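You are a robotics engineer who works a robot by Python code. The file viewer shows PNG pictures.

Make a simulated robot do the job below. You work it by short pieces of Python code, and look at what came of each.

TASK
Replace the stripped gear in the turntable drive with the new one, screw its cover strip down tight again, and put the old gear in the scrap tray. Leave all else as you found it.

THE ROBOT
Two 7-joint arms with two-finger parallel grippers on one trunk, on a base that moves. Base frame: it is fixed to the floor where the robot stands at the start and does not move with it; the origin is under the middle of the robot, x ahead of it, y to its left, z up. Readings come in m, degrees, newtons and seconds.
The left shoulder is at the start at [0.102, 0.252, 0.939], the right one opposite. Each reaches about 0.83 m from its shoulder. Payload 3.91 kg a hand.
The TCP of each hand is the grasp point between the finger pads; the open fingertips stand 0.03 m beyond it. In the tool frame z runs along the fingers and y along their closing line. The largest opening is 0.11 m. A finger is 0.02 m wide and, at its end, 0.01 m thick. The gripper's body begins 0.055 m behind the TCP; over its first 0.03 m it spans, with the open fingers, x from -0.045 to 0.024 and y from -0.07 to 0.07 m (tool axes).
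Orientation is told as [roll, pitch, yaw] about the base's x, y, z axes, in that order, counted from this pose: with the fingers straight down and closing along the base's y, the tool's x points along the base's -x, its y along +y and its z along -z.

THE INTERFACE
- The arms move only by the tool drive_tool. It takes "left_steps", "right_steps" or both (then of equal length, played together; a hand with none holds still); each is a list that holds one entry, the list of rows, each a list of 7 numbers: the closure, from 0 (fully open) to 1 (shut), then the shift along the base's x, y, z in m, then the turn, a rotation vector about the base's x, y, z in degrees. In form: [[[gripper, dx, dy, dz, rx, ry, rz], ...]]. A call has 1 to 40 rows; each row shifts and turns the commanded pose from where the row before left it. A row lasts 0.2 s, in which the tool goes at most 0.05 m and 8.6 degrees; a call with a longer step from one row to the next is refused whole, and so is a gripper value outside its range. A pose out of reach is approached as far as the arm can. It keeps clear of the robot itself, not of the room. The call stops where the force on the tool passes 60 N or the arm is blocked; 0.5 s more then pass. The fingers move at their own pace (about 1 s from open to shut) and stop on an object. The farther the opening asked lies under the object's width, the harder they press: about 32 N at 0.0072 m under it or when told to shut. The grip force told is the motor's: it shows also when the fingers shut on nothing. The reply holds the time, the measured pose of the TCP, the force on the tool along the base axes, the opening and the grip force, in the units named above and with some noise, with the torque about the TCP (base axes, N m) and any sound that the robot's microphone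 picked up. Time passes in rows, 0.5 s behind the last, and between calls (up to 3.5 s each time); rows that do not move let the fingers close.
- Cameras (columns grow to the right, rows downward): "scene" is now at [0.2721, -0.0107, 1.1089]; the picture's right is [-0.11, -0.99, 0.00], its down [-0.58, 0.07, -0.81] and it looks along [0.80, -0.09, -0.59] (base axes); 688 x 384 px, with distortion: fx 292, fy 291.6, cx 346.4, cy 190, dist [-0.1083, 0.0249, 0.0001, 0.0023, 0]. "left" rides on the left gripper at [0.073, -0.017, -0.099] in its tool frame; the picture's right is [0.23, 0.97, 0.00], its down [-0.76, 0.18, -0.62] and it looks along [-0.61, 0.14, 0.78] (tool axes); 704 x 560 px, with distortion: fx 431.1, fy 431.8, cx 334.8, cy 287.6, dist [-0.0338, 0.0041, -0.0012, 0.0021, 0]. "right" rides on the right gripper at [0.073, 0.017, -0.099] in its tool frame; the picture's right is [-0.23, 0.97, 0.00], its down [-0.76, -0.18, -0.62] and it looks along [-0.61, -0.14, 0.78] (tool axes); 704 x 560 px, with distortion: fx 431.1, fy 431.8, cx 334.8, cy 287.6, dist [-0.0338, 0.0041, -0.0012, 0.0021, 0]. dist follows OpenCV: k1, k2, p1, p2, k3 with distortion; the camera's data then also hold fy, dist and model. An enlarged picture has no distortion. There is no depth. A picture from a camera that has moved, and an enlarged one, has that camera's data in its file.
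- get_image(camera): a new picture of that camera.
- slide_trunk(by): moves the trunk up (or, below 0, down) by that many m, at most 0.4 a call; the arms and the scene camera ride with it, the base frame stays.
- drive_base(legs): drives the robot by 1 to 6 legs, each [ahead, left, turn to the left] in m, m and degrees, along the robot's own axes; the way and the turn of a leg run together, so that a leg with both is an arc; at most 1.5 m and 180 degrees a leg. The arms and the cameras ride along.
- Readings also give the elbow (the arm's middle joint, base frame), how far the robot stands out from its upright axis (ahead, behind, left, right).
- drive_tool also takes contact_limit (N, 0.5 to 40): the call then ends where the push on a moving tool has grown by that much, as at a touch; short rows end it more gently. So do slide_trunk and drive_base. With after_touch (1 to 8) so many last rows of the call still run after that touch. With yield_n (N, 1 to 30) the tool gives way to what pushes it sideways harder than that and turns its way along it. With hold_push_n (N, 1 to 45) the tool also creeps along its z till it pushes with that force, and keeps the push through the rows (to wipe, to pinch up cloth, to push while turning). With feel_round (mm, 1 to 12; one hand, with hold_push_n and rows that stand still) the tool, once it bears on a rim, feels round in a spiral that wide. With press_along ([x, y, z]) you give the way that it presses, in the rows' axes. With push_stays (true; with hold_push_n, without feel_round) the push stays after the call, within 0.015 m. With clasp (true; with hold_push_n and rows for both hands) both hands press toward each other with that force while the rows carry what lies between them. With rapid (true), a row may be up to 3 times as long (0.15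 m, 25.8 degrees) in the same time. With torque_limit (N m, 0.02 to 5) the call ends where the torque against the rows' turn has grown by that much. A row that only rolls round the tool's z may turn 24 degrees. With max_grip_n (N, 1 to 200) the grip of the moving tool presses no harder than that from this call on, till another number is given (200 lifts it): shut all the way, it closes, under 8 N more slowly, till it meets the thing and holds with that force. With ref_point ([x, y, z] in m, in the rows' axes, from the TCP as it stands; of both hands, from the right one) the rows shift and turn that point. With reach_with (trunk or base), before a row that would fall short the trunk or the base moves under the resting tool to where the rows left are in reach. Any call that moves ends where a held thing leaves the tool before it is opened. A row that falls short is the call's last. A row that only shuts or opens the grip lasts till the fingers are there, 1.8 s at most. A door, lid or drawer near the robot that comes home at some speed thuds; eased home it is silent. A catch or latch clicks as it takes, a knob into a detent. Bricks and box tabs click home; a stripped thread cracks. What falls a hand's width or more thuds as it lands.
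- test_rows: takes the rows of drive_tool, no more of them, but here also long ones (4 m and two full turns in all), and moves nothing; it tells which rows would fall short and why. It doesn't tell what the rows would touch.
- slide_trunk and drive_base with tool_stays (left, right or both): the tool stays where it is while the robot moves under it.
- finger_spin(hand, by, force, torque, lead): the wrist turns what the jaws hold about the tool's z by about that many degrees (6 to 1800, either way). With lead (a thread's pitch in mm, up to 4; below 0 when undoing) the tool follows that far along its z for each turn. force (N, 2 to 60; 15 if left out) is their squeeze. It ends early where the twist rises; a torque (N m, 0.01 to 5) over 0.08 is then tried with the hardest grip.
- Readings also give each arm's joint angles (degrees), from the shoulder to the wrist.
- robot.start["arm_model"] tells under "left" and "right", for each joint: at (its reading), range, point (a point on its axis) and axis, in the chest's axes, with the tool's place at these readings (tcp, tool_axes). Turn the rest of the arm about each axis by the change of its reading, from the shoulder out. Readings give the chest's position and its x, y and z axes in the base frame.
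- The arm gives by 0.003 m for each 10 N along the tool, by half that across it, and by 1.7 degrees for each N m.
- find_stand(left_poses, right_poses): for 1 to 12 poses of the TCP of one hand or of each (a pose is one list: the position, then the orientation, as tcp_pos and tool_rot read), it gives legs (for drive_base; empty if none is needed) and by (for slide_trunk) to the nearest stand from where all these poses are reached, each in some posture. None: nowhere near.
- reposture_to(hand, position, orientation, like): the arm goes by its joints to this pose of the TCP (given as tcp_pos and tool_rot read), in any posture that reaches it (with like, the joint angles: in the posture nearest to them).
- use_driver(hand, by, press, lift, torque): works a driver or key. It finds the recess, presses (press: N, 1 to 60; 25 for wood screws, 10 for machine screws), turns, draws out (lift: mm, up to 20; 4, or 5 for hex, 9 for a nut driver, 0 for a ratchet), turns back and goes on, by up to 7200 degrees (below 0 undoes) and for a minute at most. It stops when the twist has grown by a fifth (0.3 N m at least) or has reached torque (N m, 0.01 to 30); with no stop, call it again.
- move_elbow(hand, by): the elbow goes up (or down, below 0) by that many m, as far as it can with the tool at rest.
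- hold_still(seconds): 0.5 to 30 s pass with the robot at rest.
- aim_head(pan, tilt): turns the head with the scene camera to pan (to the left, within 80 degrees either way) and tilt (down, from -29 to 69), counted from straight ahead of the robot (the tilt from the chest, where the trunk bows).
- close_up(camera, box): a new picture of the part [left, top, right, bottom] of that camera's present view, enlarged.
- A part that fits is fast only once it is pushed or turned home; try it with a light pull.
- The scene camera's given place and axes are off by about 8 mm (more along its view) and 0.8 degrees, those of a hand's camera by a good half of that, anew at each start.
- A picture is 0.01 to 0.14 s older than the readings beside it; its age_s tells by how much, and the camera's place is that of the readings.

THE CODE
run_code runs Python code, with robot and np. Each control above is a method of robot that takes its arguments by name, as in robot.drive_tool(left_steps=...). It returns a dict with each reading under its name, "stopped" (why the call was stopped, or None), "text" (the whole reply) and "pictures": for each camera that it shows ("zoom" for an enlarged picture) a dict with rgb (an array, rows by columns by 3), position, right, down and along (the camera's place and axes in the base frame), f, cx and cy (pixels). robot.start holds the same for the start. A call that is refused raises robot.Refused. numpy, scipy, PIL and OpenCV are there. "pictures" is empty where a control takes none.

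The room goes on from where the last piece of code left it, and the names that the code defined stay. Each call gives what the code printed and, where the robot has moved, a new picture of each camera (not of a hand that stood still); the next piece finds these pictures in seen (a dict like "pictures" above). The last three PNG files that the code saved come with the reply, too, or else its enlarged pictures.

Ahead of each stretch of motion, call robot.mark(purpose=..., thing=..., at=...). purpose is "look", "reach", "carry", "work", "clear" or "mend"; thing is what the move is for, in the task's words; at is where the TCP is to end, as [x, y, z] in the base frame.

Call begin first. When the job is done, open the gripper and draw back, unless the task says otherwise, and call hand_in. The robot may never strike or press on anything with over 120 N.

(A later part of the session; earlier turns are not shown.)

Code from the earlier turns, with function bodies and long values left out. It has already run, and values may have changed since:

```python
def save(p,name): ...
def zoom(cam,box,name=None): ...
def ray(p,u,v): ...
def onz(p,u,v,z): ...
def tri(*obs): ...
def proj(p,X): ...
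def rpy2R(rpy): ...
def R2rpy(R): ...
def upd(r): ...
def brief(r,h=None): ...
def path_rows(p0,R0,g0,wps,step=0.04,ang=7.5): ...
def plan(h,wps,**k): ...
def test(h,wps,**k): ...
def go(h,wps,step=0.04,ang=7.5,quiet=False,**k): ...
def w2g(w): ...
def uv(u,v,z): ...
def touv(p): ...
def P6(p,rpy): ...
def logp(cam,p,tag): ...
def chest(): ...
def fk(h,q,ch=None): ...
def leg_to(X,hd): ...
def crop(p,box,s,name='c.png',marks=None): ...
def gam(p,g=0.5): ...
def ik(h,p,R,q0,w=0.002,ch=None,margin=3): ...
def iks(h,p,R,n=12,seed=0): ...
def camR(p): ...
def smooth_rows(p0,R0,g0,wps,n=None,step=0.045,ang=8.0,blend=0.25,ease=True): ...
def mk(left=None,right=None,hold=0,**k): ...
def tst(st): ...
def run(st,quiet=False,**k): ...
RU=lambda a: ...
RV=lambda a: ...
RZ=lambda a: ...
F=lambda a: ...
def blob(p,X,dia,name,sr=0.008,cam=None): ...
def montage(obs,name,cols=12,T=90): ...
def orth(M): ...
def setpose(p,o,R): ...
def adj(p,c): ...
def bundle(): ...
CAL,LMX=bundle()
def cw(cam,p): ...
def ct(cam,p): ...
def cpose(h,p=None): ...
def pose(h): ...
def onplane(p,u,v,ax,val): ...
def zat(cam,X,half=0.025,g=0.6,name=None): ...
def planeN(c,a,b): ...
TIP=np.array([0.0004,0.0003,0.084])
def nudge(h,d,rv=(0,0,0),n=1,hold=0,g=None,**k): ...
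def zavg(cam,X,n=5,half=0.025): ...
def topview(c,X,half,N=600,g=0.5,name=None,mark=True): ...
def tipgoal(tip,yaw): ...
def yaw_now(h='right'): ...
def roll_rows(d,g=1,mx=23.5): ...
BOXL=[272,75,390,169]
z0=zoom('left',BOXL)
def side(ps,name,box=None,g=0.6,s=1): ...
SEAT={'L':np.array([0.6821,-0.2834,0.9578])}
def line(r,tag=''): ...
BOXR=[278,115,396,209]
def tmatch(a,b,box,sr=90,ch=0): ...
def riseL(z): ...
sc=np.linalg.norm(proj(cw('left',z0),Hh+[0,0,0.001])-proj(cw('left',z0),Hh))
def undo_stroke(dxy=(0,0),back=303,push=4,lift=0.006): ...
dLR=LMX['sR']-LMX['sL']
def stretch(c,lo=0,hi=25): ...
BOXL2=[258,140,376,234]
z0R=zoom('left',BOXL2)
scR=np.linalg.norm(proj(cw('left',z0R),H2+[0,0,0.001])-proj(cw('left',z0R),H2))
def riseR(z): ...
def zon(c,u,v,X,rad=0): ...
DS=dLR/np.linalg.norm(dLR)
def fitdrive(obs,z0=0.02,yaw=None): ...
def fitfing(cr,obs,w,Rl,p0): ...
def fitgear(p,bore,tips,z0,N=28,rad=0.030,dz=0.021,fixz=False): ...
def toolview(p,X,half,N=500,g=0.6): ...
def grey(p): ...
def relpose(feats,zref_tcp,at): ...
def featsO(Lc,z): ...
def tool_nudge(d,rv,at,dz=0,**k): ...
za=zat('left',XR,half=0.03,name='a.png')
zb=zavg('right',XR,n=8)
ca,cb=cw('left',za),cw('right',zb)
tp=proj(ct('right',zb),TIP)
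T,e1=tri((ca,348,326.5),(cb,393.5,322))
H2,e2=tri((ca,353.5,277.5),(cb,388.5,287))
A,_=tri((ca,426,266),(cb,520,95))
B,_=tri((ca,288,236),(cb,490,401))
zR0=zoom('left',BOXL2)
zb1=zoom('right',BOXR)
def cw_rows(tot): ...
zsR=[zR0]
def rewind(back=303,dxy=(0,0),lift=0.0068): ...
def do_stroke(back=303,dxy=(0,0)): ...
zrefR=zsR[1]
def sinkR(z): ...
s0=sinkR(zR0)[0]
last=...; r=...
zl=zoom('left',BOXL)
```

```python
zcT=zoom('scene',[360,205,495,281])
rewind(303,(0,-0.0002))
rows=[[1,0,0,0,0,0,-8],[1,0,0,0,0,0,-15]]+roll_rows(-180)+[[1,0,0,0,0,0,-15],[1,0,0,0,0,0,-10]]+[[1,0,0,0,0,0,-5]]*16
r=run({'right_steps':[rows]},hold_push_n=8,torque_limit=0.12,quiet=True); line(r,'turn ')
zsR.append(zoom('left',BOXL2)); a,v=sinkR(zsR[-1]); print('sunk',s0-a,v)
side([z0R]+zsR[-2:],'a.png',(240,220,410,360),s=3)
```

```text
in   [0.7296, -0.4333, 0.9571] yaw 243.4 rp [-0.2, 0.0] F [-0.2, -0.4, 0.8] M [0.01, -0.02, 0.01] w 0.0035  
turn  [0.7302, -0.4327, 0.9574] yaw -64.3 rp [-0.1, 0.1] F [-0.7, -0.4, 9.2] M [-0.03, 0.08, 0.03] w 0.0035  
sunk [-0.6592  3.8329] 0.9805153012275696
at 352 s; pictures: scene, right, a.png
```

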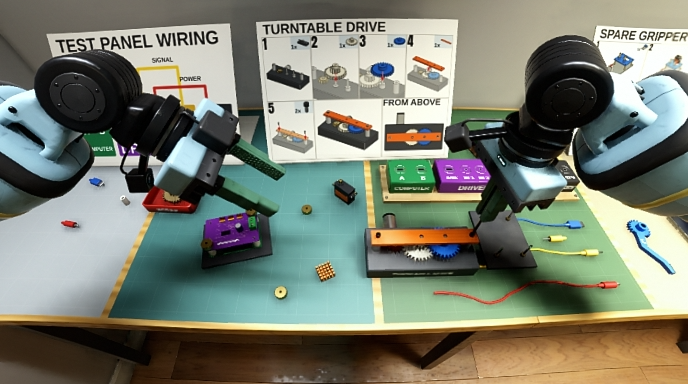

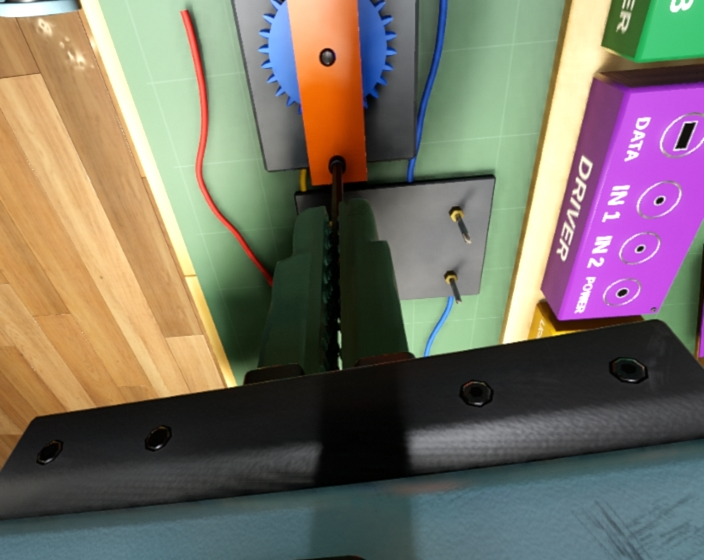

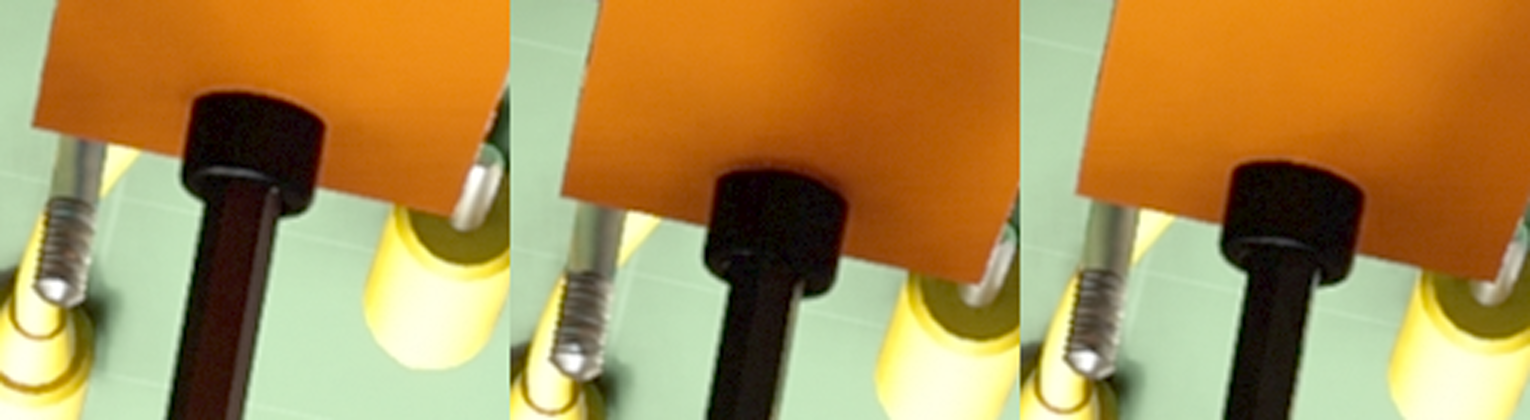

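```python
rewind(183,lift=0.0075)
r=run({'right_steps':[[[1,0,0,0,0,0,-4]]*40]},hold_push_n=10,torque_limit=0.12,quiet=True); line(r,'turn ')
zsR.append(zoom('left',BOXL2)); a,v=sinkR(zsR[-1]); print('sunk',s0-a,v)
side([z0R]+zsR[-2:],'a.png',(240,220,410,360),s=3)
zc9=zoom('scene',[360,205,495,281]); print('base shift px',tmatch(grey(zcT),grey(zc9),(160,320,470,350),sr=20)[0]-tmatch(grey(zcT),grey(zc9),(30,22,100,100),sr=20)[0])
```

```text
in   [0.73, -0.4328, 0.9574] yaw 118.6 rp [0.0, -0.2] F [0.1, 0.5, 4.5] M [-0.03, 0.04, 0.03] w 0.0035  
turn  [0.73, -0.4324, 0.9573] yaw 98.2 rp [0.0, 0.1] F [0.1, -0.9, 0.1] M [0.01, -0.03, 0.05] w 0.0035 stopped in row 6 (right hand): the torque grew by the amount asked; the commanded pose is now the measured one 
sunk [-0.6764  3.8453] 0.9887901544570923
base shift px [-0.6874 -2.2517]
at 358 s; pictures: scene, right, a.png
```

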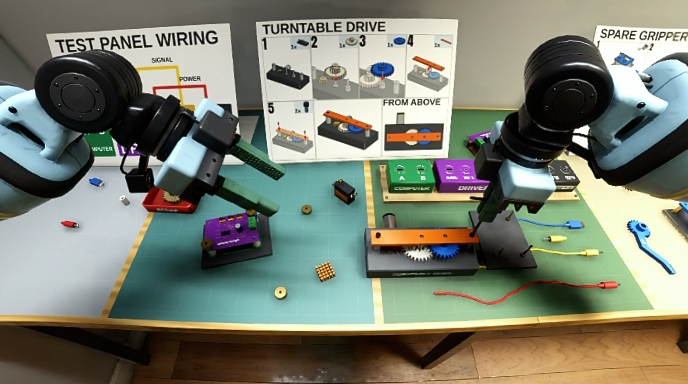

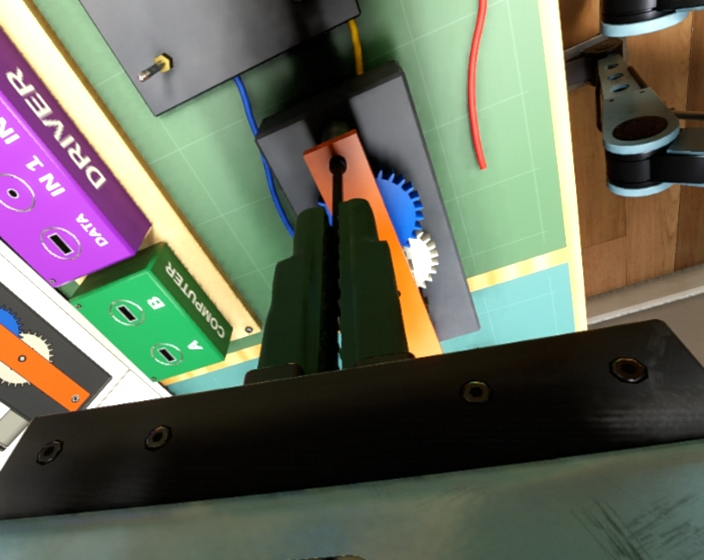

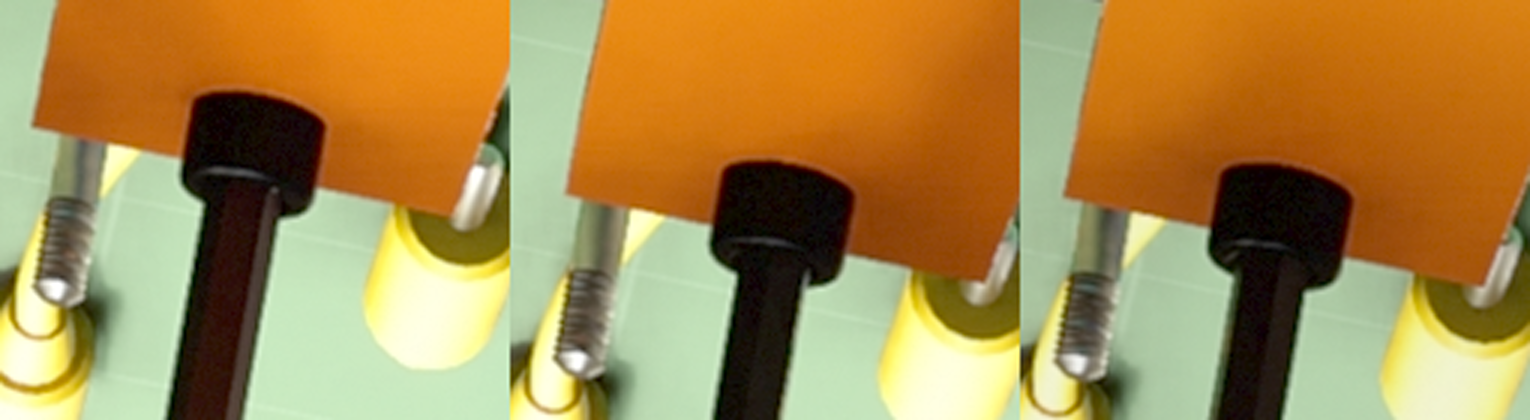

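```python
def basecheck(z):
    a=[tmatch(grey(zcT),grey(z),b,sr=20) for b in [(160,325,470,350),(25,100,50,130),(30,340,70,362),(115,35,180,70)]]
    t=[tmatch(grey(zcT),grey(z),b,sr=20) for b in [(525,22,560,50),(625,305,660,335)]]
    print('drive',[x[0].round(1) for x in a],'table',[x[0].round(1) for x in t])
basecheck(zc9)
side([zcT,zc9],'a.png',g=0.7)
zl2=zoom('left',BOXL); side([zl,zl2],'b.png')
```

```text
drive [array([-0.8,  1. ], dtype=float32), array([-0.2,  1.1], dtype=float32), array([-0.3,  0.8], dtype=float32), array([-0.4,  1.1], dtype=float32)] table [array([-0.9,  1.1], dtype=float32), array([-1.2,  0.8], dtype=float32)]
at 358 s; pictures: a.png, b.png
```

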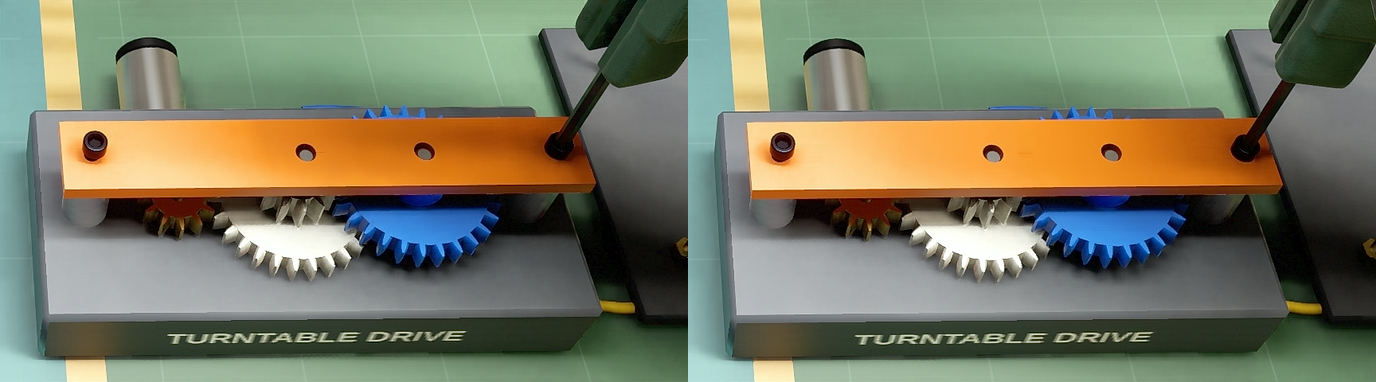

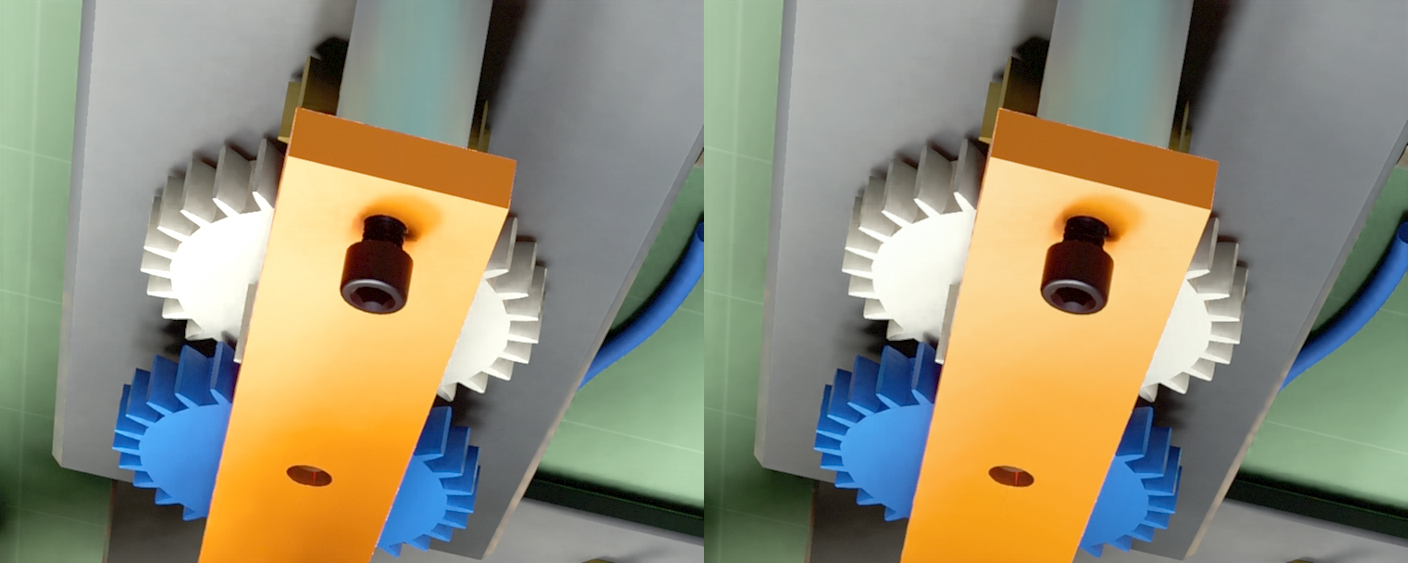

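```python
def tighten(n=8,step=3,target=0.33):
    for i in range(n):
        r=run({'right_steps':[[[1,0,0,0,0,0,-step/2]]*2]},hold_push_n=10,quiet=True); line(r)
        z=zoom('scene',[360,205,495,281])
        a=tmatch(grey(zcT),grey(z),(115,35,180,70),sr=20)[0]-tmatch(grey(zcT),grey(z),(625,305,660,335),sr=20)[0]
        if r['right_moment'][2]>=target or r['right_grip_width']>0.0043 or r['stopped'] or (CHK and abs(a[1])>2.5): break
    basecheck(z); return r
CHK=True
r=tighten(5); print(r['text'][-150:])
```

```text
[0.7297, -0.4324, 0.9573] yaw 95.4 rp [-0.4, 0.0] F [-0.4, -1.9, 11.5] M [-0.03, 0.0, 0.19] w 0.0035  
 [0.7299, -0.4324, 0.9573] yaw 92.8 rp [-0.3, 0.0] F [-0.5, -2.5, 8.1] M [-0.01, -0.04, 0.14] w 0.0035  
 [0.7302, -0.4323, 0.9573] yaw 89.5 rp [-0.1, 0.2] F [-0.8, -2.1, 9.0] M [-0.01, 0.01, 0.21] w 0.0035  
 [0.7302, -0.4323, 0.9573] yaw 86.9 rp [-0.1, 0.1] F [-2.3, -3.0, 8.0] M [0.03, -0.07, 0.18] w 0.0035  
 [0.7302, -0.4323, 0.9573] yaw 83.8 rp [-0.3, 0.1] F [-3.0, -2.3, 7.5] M [0.01, -0.08, 0.21] w 0.0036  
drive [array([-1.3, -0.3], dtype=float32), array([-0.1,  0.3], dtype=float32), array([-0.3, -0.2], dtype=float32), array([-0.6,  0.7], dtype=float32)] table [array([-1.7,  0.7], dtype=float32), array([-2.,  0.], dtype=float32)]
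tion: [0.2825, -0.352, 1.1248]
chest axes: [[0.8414, 0.252, -0.4781], [-0.2869, 0.9579, -0.0001], [0.458, 0.1372, 0.8783]]
head pan, tilt: [0.0, 49.9]
at 361 s; pictures: scene, right, 459_zoom.png, 461_zoom.png, 463_zoom.png
```

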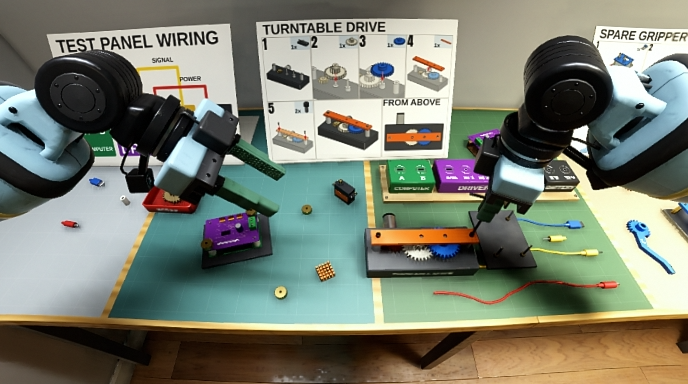

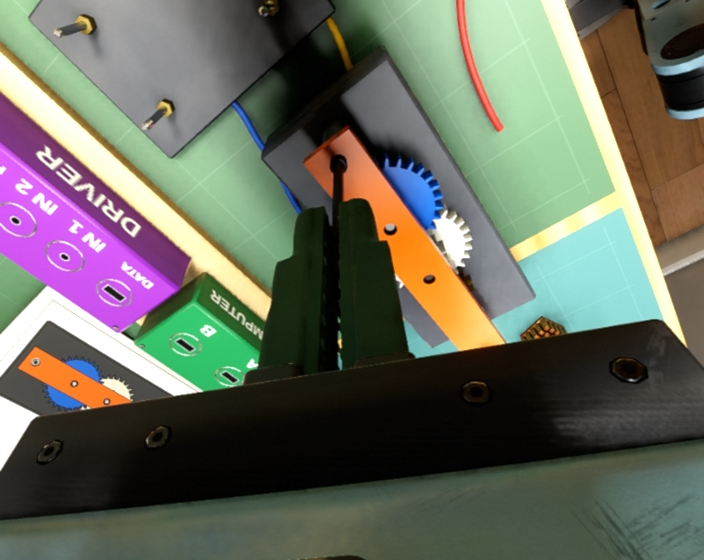

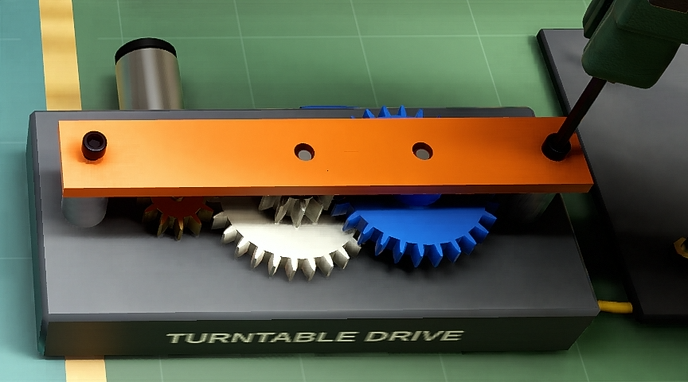

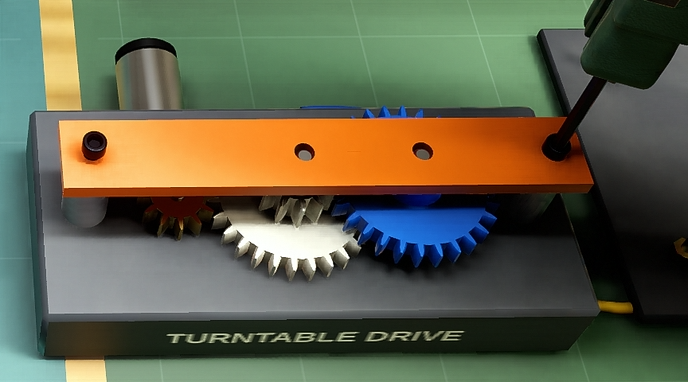

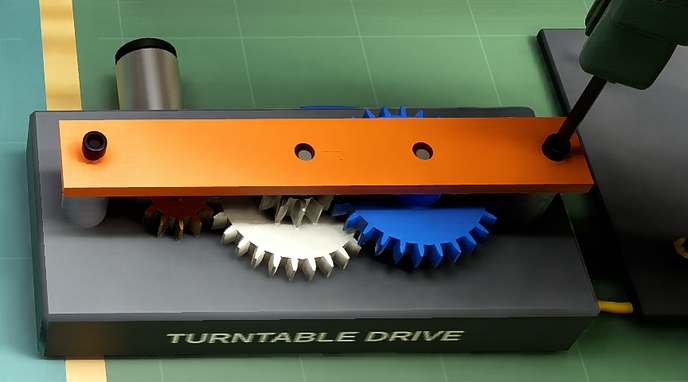

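```python
zb2=dict(zoom('right',BOXR)); zb2['rgb']=np.mean([zoom('right',BOXR)['rgb'].astype(np.float32) for i in range(6)],0)
side([zb1,zb2],'a.png',(230,200,480,563),g=0.4,s=2.5)
zl=zoom('left',[225,165,425,345]); save(gam(zl,0.5),'b.png')
z=zoom('right',[230,190,450,385]); save(gam(z,0.4),'c.png')
```

```text
at 361 s; pictures: a.png, b.png, c.png
```

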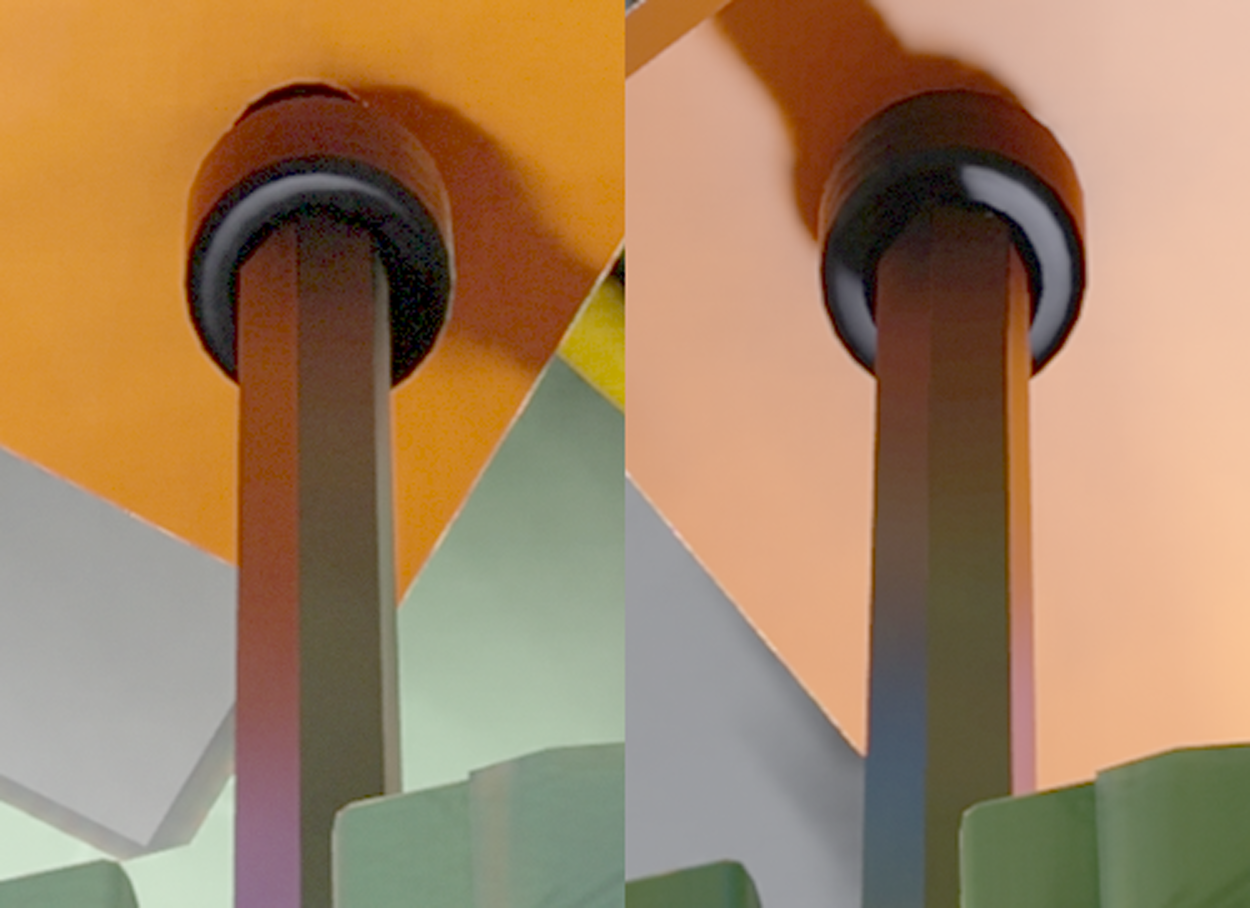

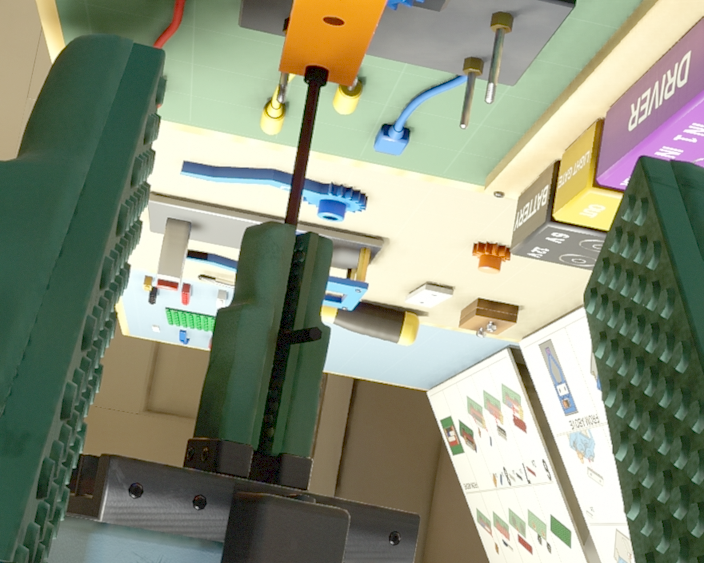

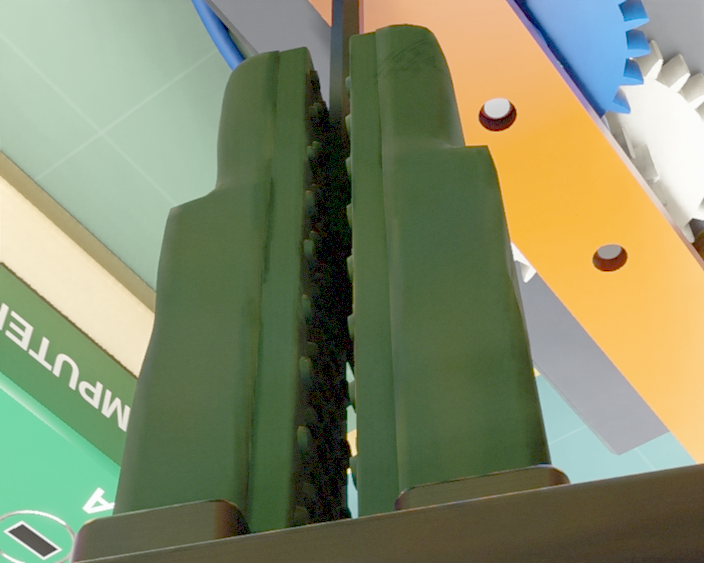

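```python
r=tighten(5,step=4); print(r['text'][-100:])
zb3_=dict(zoom('right',BOXR)); zb3_['rgb']=np.mean([zoom('right',BOXR)['rgb'].astype(np.float32) for i in range(6)],0)
side([zb2,zb3_],'a.png',(230,200,480,563),g=0.4,s=2.5)
zsR.append(zoom('left',BOXL2)); a,v=sinkR(zsR[-1]); print('sunk',s0-a,v)
```

```text
[0.7298, -0.4324, 0.9573] yaw 79.8 rp [-0.5, 0.0] F [-0.9, -1.3, 9.3] M [-0.05, -0.01, 0.26] w 0.0036  
 [0.7299, -0.4324, 0.9573] yaw 75.8 rp [-0.4, 0.0] F [-0.7, -2.1, 7.9] M [0.03, -0.14, 0.3] w 0.0036  
 [0.7299, -0.4324, 0.9573] yaw 71.8 rp [-0.4, -0.3] F [-0.4, -1.3, 8.2] M [0.01, -0.17, 0.36] w 0.0038  
drive [array([-1.1, -0. ], dtype=float32), array([-0.3,  0.5], dtype=float32), array([-0.3,  0. ], dtype=float32), array([-0.6,  0.8], dtype=float32)] table [array([-1.5,  0.6], dtype=float32), array([-1.9,  0.2], dtype=float32)]
3, 0.252, -0.4782], [-0.2869, 0.958, -0.0001], [0.4581, 0.1373, 0.8782]]
head pan, tilt: [0.0, 49.9]
sunk [-0.3472  3.9247] 0.9826487302780151
at 364 s; pictures: scene, right, a.png
```

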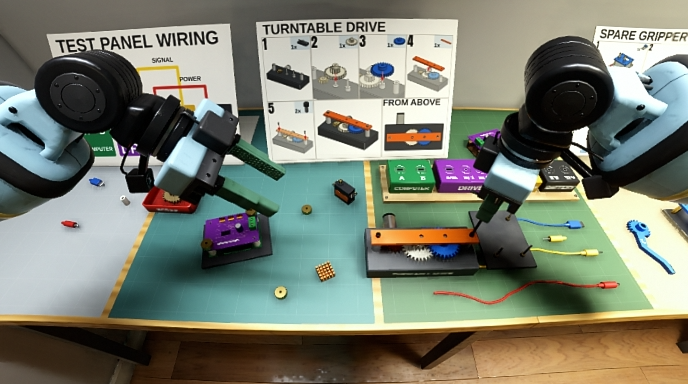

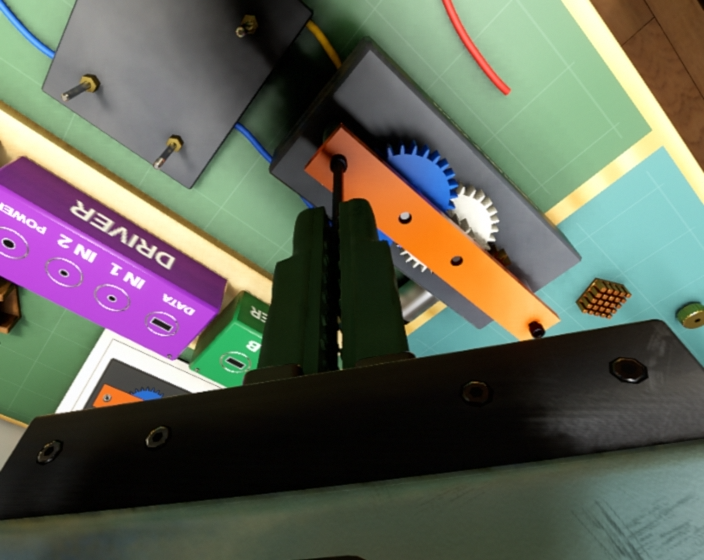

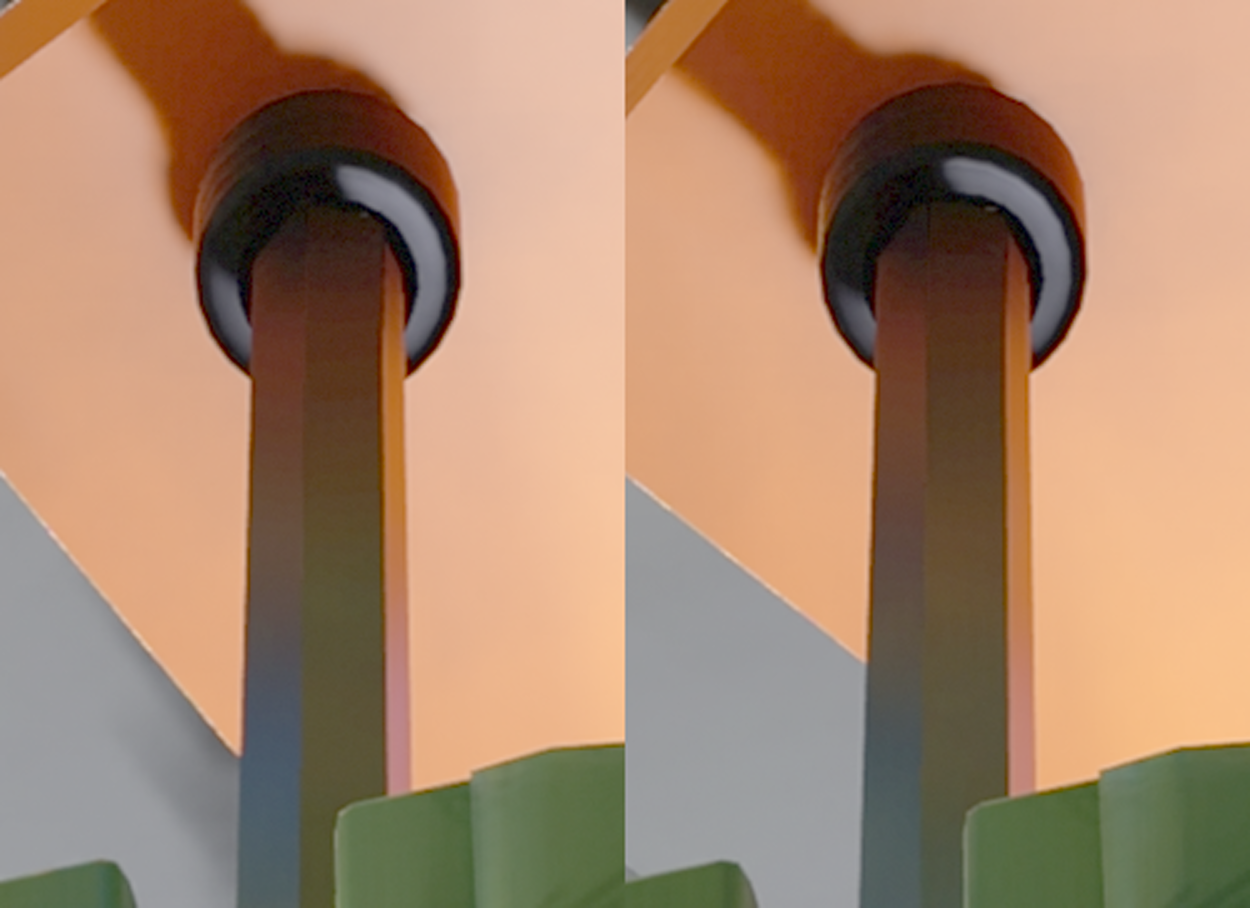

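```python
r=tighten(1,step=3)
r=run({'right_steps':[[[1,0,0,0.001,0,0,4],[1,0,0,0.001,0,0,4]]]},quiet=True); line(r)
robot.mark(purpose='reach',thing='cover strip screw',at=F(SEAT['L']+[0,0,0.004]))
r=run({'right_steps':[[[1,0,0,0.002,0,0,0]]*2+[[1,0,0,0.006,0,0,0]]*2]},contact_limit=8,quiet=True); line(r)
zb1=zoom('right',BOXR); print(proj(ct('right',zb1),TIP)); save(gam(zb1,0.45),'c.png')
if not r['stopped']:
    w=np.array([0.4,0.8]+[1]*4+[0.8,0.4]); w/=w.sum(); dy=225-yaw_now()
    rows=[[1,*F(-dLR*k),0,0,float(dy*k)] for k in w]
    r=run({'right_steps':[rows]},rapid=True)
    XL=LMX['sL']+[0,0,0.010]
    za=zat('left',XL,half=0.03,name='a.png'); zb=zavg('right',XL,n=8); save(gam(zb,0.45),'b.png')
```

```text
[0.7298, -0.4324, 0.9572] yaw 69.0 rp [-0.6, -0.3] F [-0.9, -1.2, 10.1] M [-0.01, -0.14, 0.33] w 0.0038  
drive [array([-1.3, -0.2], dtype=float32), array([-0.1,  0.4], dtype=float32), array([-0.4, -0.2], dtype=float32), array([-0.6,  0.7], dtype=float32)] table [array([-1.7,  0.8], dtype=float32), array([-2. ,  0.2], dtype=float32)]
 [0.7298, -0.4322, 0.9572] yaw 76.0 rp [-0.4, -0.1] F [-0.5, -0.3, 5.8] M [-0.05, 0.06, -0.01] w 0.0036  
 [0.7302, -0.4335, 0.9709] yaw 76.0 rp [-0.3, 0.0] F [-0.4, 0.0, 0.3] M [-0.01, 0.02, 0.01] w 0.0036  
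[355.1649 300.4669]
right pos [0.6827, -0.2841, 0.9702] rot [-0.2, 0.4, -134.9] F [0.0, -0.5, -0.5] M [0.01, -0.01, 0.03] w 0.0036 gf 32.4 q [115.4, 21.7, -78.8, 105.4, 89.6, -100.1, -125.0]
stopped: None | clock 368.7
  > right joints allow a turn about the tool's z of: [290.0, -40.0]
at 369 s; pictures: scene, right, c.png, a.png, b.png
```

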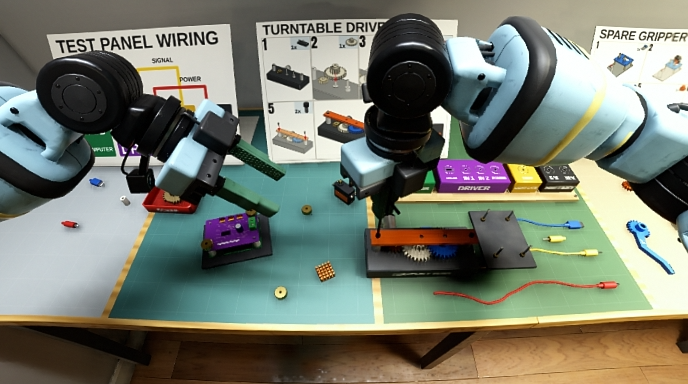

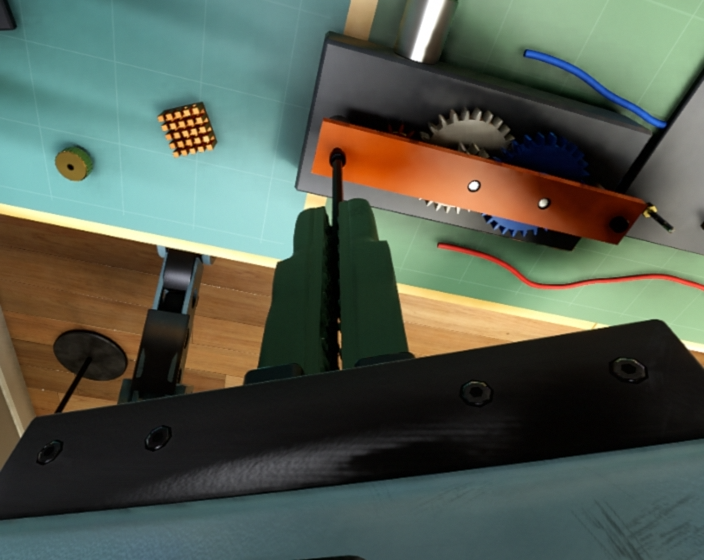

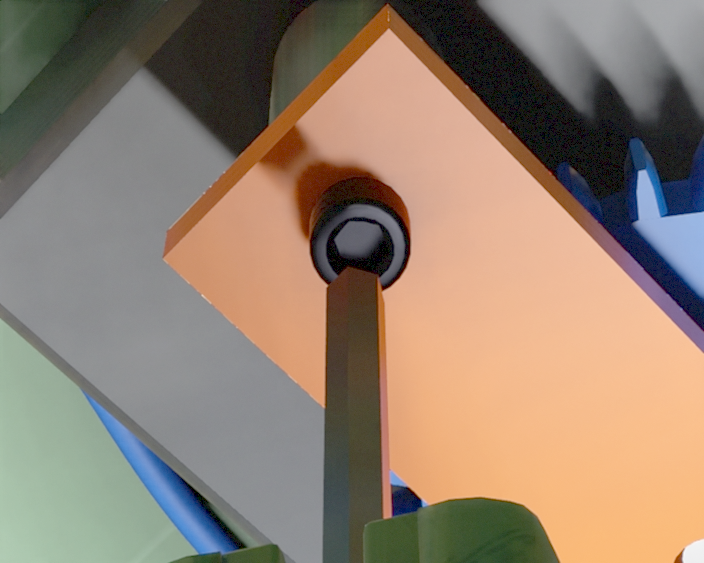

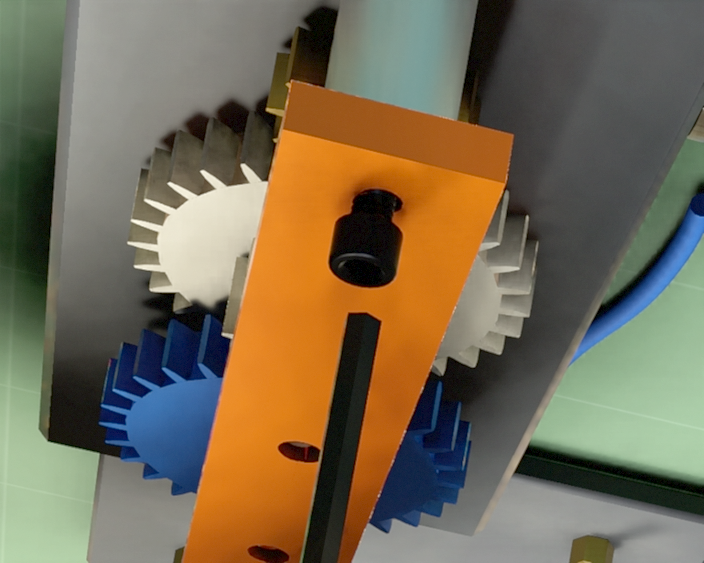

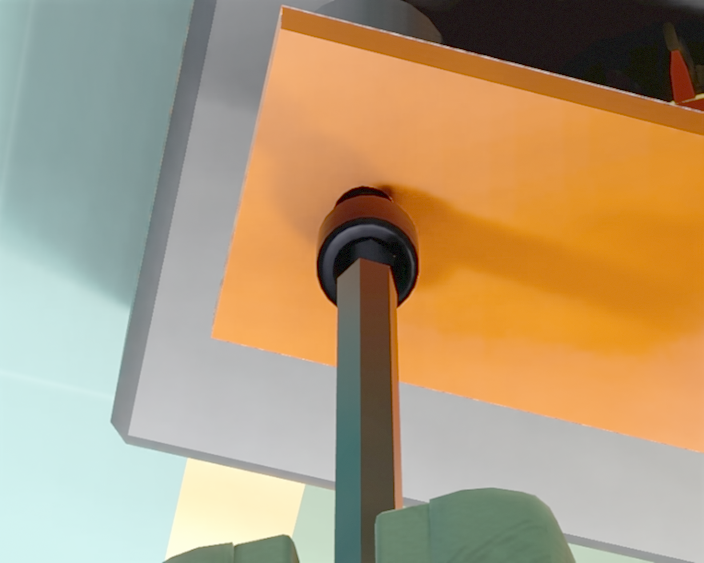

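```python
ca,cb=cw('left',za),cw('right',zb)
tp=proj(ct('right',zb),TIP); print(tp)
T,e1=tri((ca,363.5,321),(cb,367,284)); H2,e2=tri((ca,364,267),(cb,367.5,267))
print(T,e1,H2,e2,'tip-head uv',touv(T-H2)*1000)
pc,Rc=cpose('right'); print('tip in tool',Rc.T@(T-pc))
A,_=tri((ca,505,184),(cb,281,28)); B,_=tri((ca,283,129),(cb,212,338)); print('head vs strip hole',touv(H2-((A+B)/2+DS*0.010))*1000)
topview(stretch(cb,0,16),H2,0.006,g=0.7,name='a.png')
za2=zavg('left',XL,n=8,half=0.03); topview(stretch(cw('left',zl2),0,50),H2,0.006,g=0.7,name='b.png'); topview(stretch(cw('scene',zcT),0,60),H2,0.007,g=0.7,name='c.png')
```

```text
[367.2757 291.5548]
[ 0.6836 -0.2825  0.8858] [0.0003, 0.0003] [ 0.6826 -0.2832  0.8791] [0.0004, 0.0004] tip-head uv [1.133  0.3621 6.6613]
tip in tool [0.0011 0.0004 0.0845]
head vs strip hole [-0.6061 -0.2331  8.3946]
at 369 s; pictures: a.png, b.png, c.png
```

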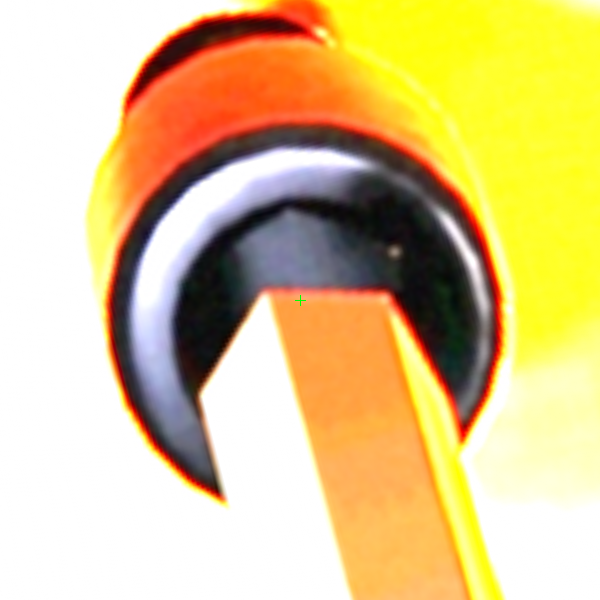

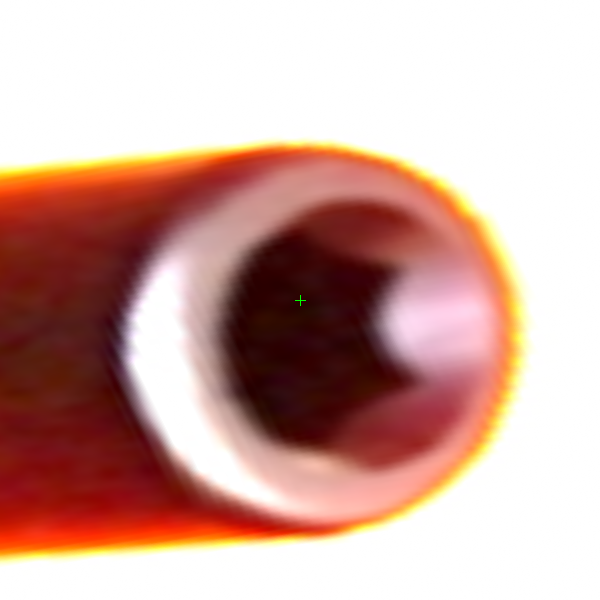

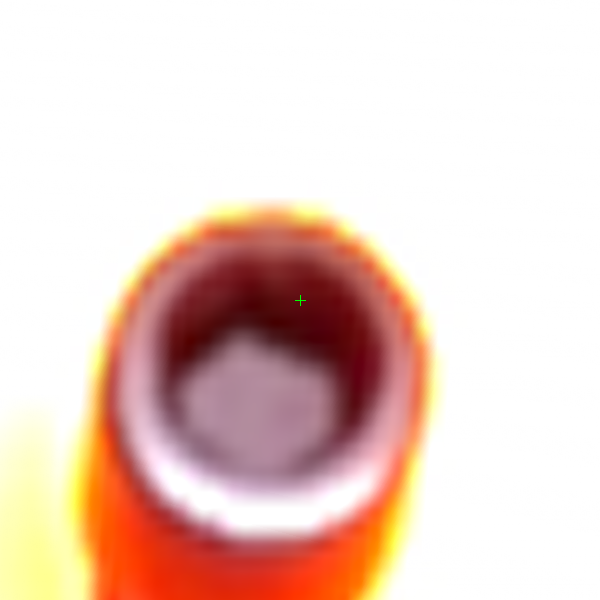

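```python
robot.mark(purpose='work',thing='cover strip screw',at=F(SEAT['L']))
r=nudge('right',uv(-0.0013,-0.0003,-0.005),rv=(0,0,-21.5),n=3,quiet=True); line(r)
r=run({'right_steps':[[[1,0,0,-0.001,0,0,0]]*8]},contact_limit=5,quiet=True); line(r)
zL0=zoom('left',BOXL); zb1=zoom('right',BOXR); save(gam(zb1,0.45),'b.png')
zsL=[zL0]
if pose('right')[0][2]<0.9625:
    r=run({'right_steps':[cw_rows(255)]},hold_push_n=6,torque_limit=0.12,quiet=True); line(r)
    zsL.append(zoom('left',BOXL))
side(zsL,'a.png',(270,80,540,380),s=2.5)
```

```text
[0.6815, -0.2837, 0.9647] yaw 203.6 rp [-0.1, 0.4] F [0.8, -0.7, -0.1] M [0.01, -0.02, 0.02] w 0.0036  
 [0.6808, -0.2841, 0.9619] yaw 203.6 rp [-0.3, 0.3] F [0.4, 0.1, -0.1] M [0.0, -0.01, -0.02] w 0.0036 stopped in row 8 (right hand): the force on the tool changed by as much as was asked; the commanded pose now lies on the row's line, as far along as the tool got 
 [0.6822, -0.2848, 0.9604] yaw -51.4 rp [-0.1, -0.2] F [0.6, -1.4, 7.0] M [-0.13, -0.02, -0.01] w 0.0036
at 375 s; pictures: scene, right, b.png, a.png
```

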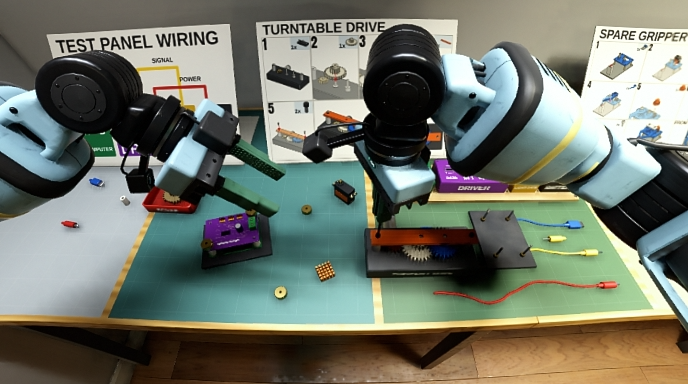

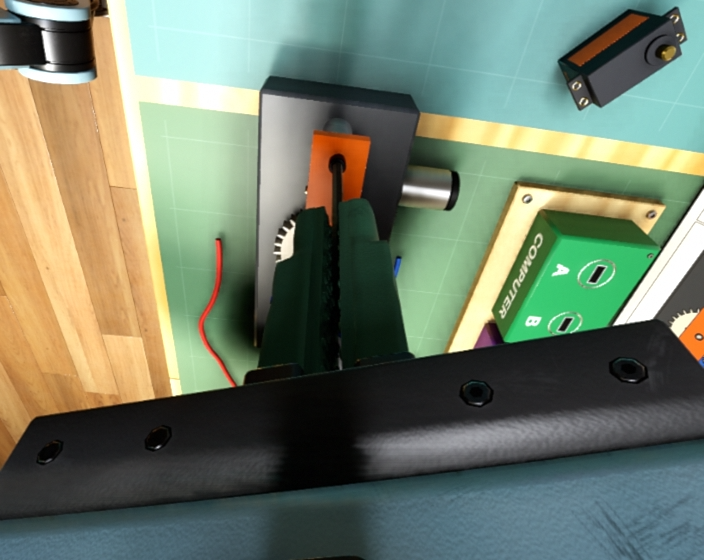

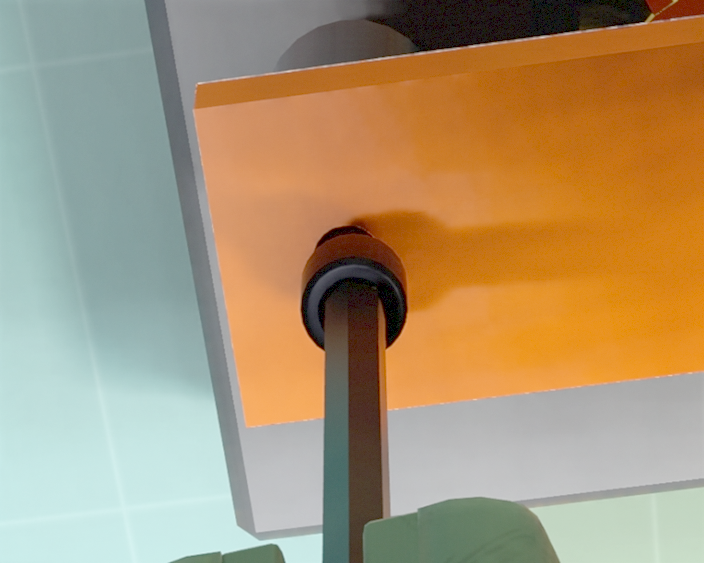

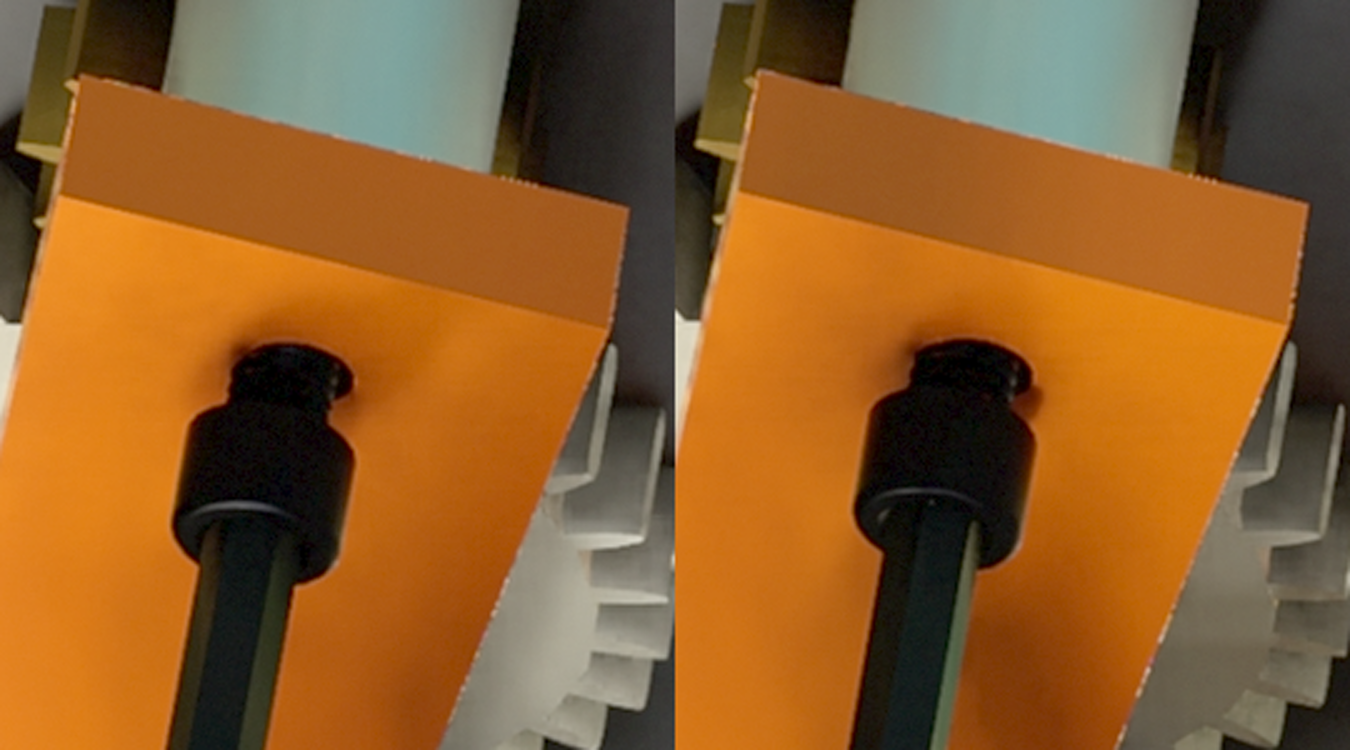

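```python
zrefL=zsL[1]
def sinkL(z):
    a,v=tmatch(zrefL,z,(335,258,420,312),sr=50); b,_=tmatch(zrefL,z,(285,100,350,175),sr=20); return (a-b)/sc,v
s0L=sinkL(zL0)[0]; last=(s0L-sinkL(zsL[-1])[0])[1]; print('sunk',last)
for i in range(5):
    r=do_stroke(dxy=(0,-0.0002) if i==0 else (0,0)); zsL.append(zoom('left',BOXL))
    a,v=sinkL(zsL[-1]); h=(s0L-a)[1]; print('sunk',s0L-a,v)
    if r['stopped'] or h-last<0.4: break
    last=h
side(zsL[-3:],'a.png',(280,90,480,330),s=2)
```

```text
sunk 0.5119291099234088
 in   [0.6812, -0.2852, 0.9599] yaw 251.8 rp [0.2, 0.0] F [1.9, 0.1, 3.8] M [-0.06, -0.04, 0.04] w 0.0036  
turn  [0.6822, -0.2838, 0.9604] yaw -51.3 rp [-0.2, -0.1] F [0.6, 0.0, 5.6] M [0.0, -0.09, 0.0] w 0.0036  
sunk [-0.2007  1.1391] 0.9949464201927185
 in   [0.6813, -0.2847, 0.9601] yaw 251.7 rp [0.1, 0.3] F [0.2, 0.4, 1.5] M [0.02, -0.02, -0.02] w 0.0036  
turn  [0.682, -0.2845, 0.9585] yaw -51.3 rp [-0.1, 0.0] F [0.7, -0.1, 3.5] M [-0.04, -0.04, -0.03] w 0.0036  
sunk [-0.3257  1.8075] 0.9952214956283569
 in   [0.6831, -0.2851, 0.9599] yaw 251.6 rp [-0.1, 0.2] F [0.9, -1.0, 2.2] M [-0.03, -0.02, 0.03] w 0.0036  
turn  [0.6813, -0.2849, 0.9581] yaw -51.2 rp [-0.1, 0.1] F [0.8, -0.1, 3.5] M [-0.05, -0.06, 0.0] w 0.0036  
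sunk [-0.4272  2.4301] 0.9931948781013489
 in   [0.6821, -0.2835, 0.9593] yaw 251.7 rp [0.0, 0.3] F [0.3, -0.3, 2.4] M [-0.06, -0.03, 0.0] w 0.0036  
turn  [0.6821, -0.2852, 0.9581] yaw -51.2 rp [-0.1, 0.1] F [-0.3, 0.3, 5.0] M [-0.04, -0.01, 0.01] w 0.0036  
sunk [-0.5274  3.1149] 0.9873830080032349
 in   [0.6814, -0.2846, 0.9579] yaw 251.5 rp [0.2, 0.1] F [1.0, -0.4, 3.0] M [-0.04, -0.01, -0.03] w 0.0036  
turn  [0.6823, -0.2842, 0.9567] yaw -51.4 rp [0.0, -0.1] F [0.5, -1.0, 4.0] M [-0.09, 0.03, 0.01] w 0.0036  
sunk [-0.647   3.7635] 0.9885550141334534
at 418 s; pictures: scene, right, a.png
```

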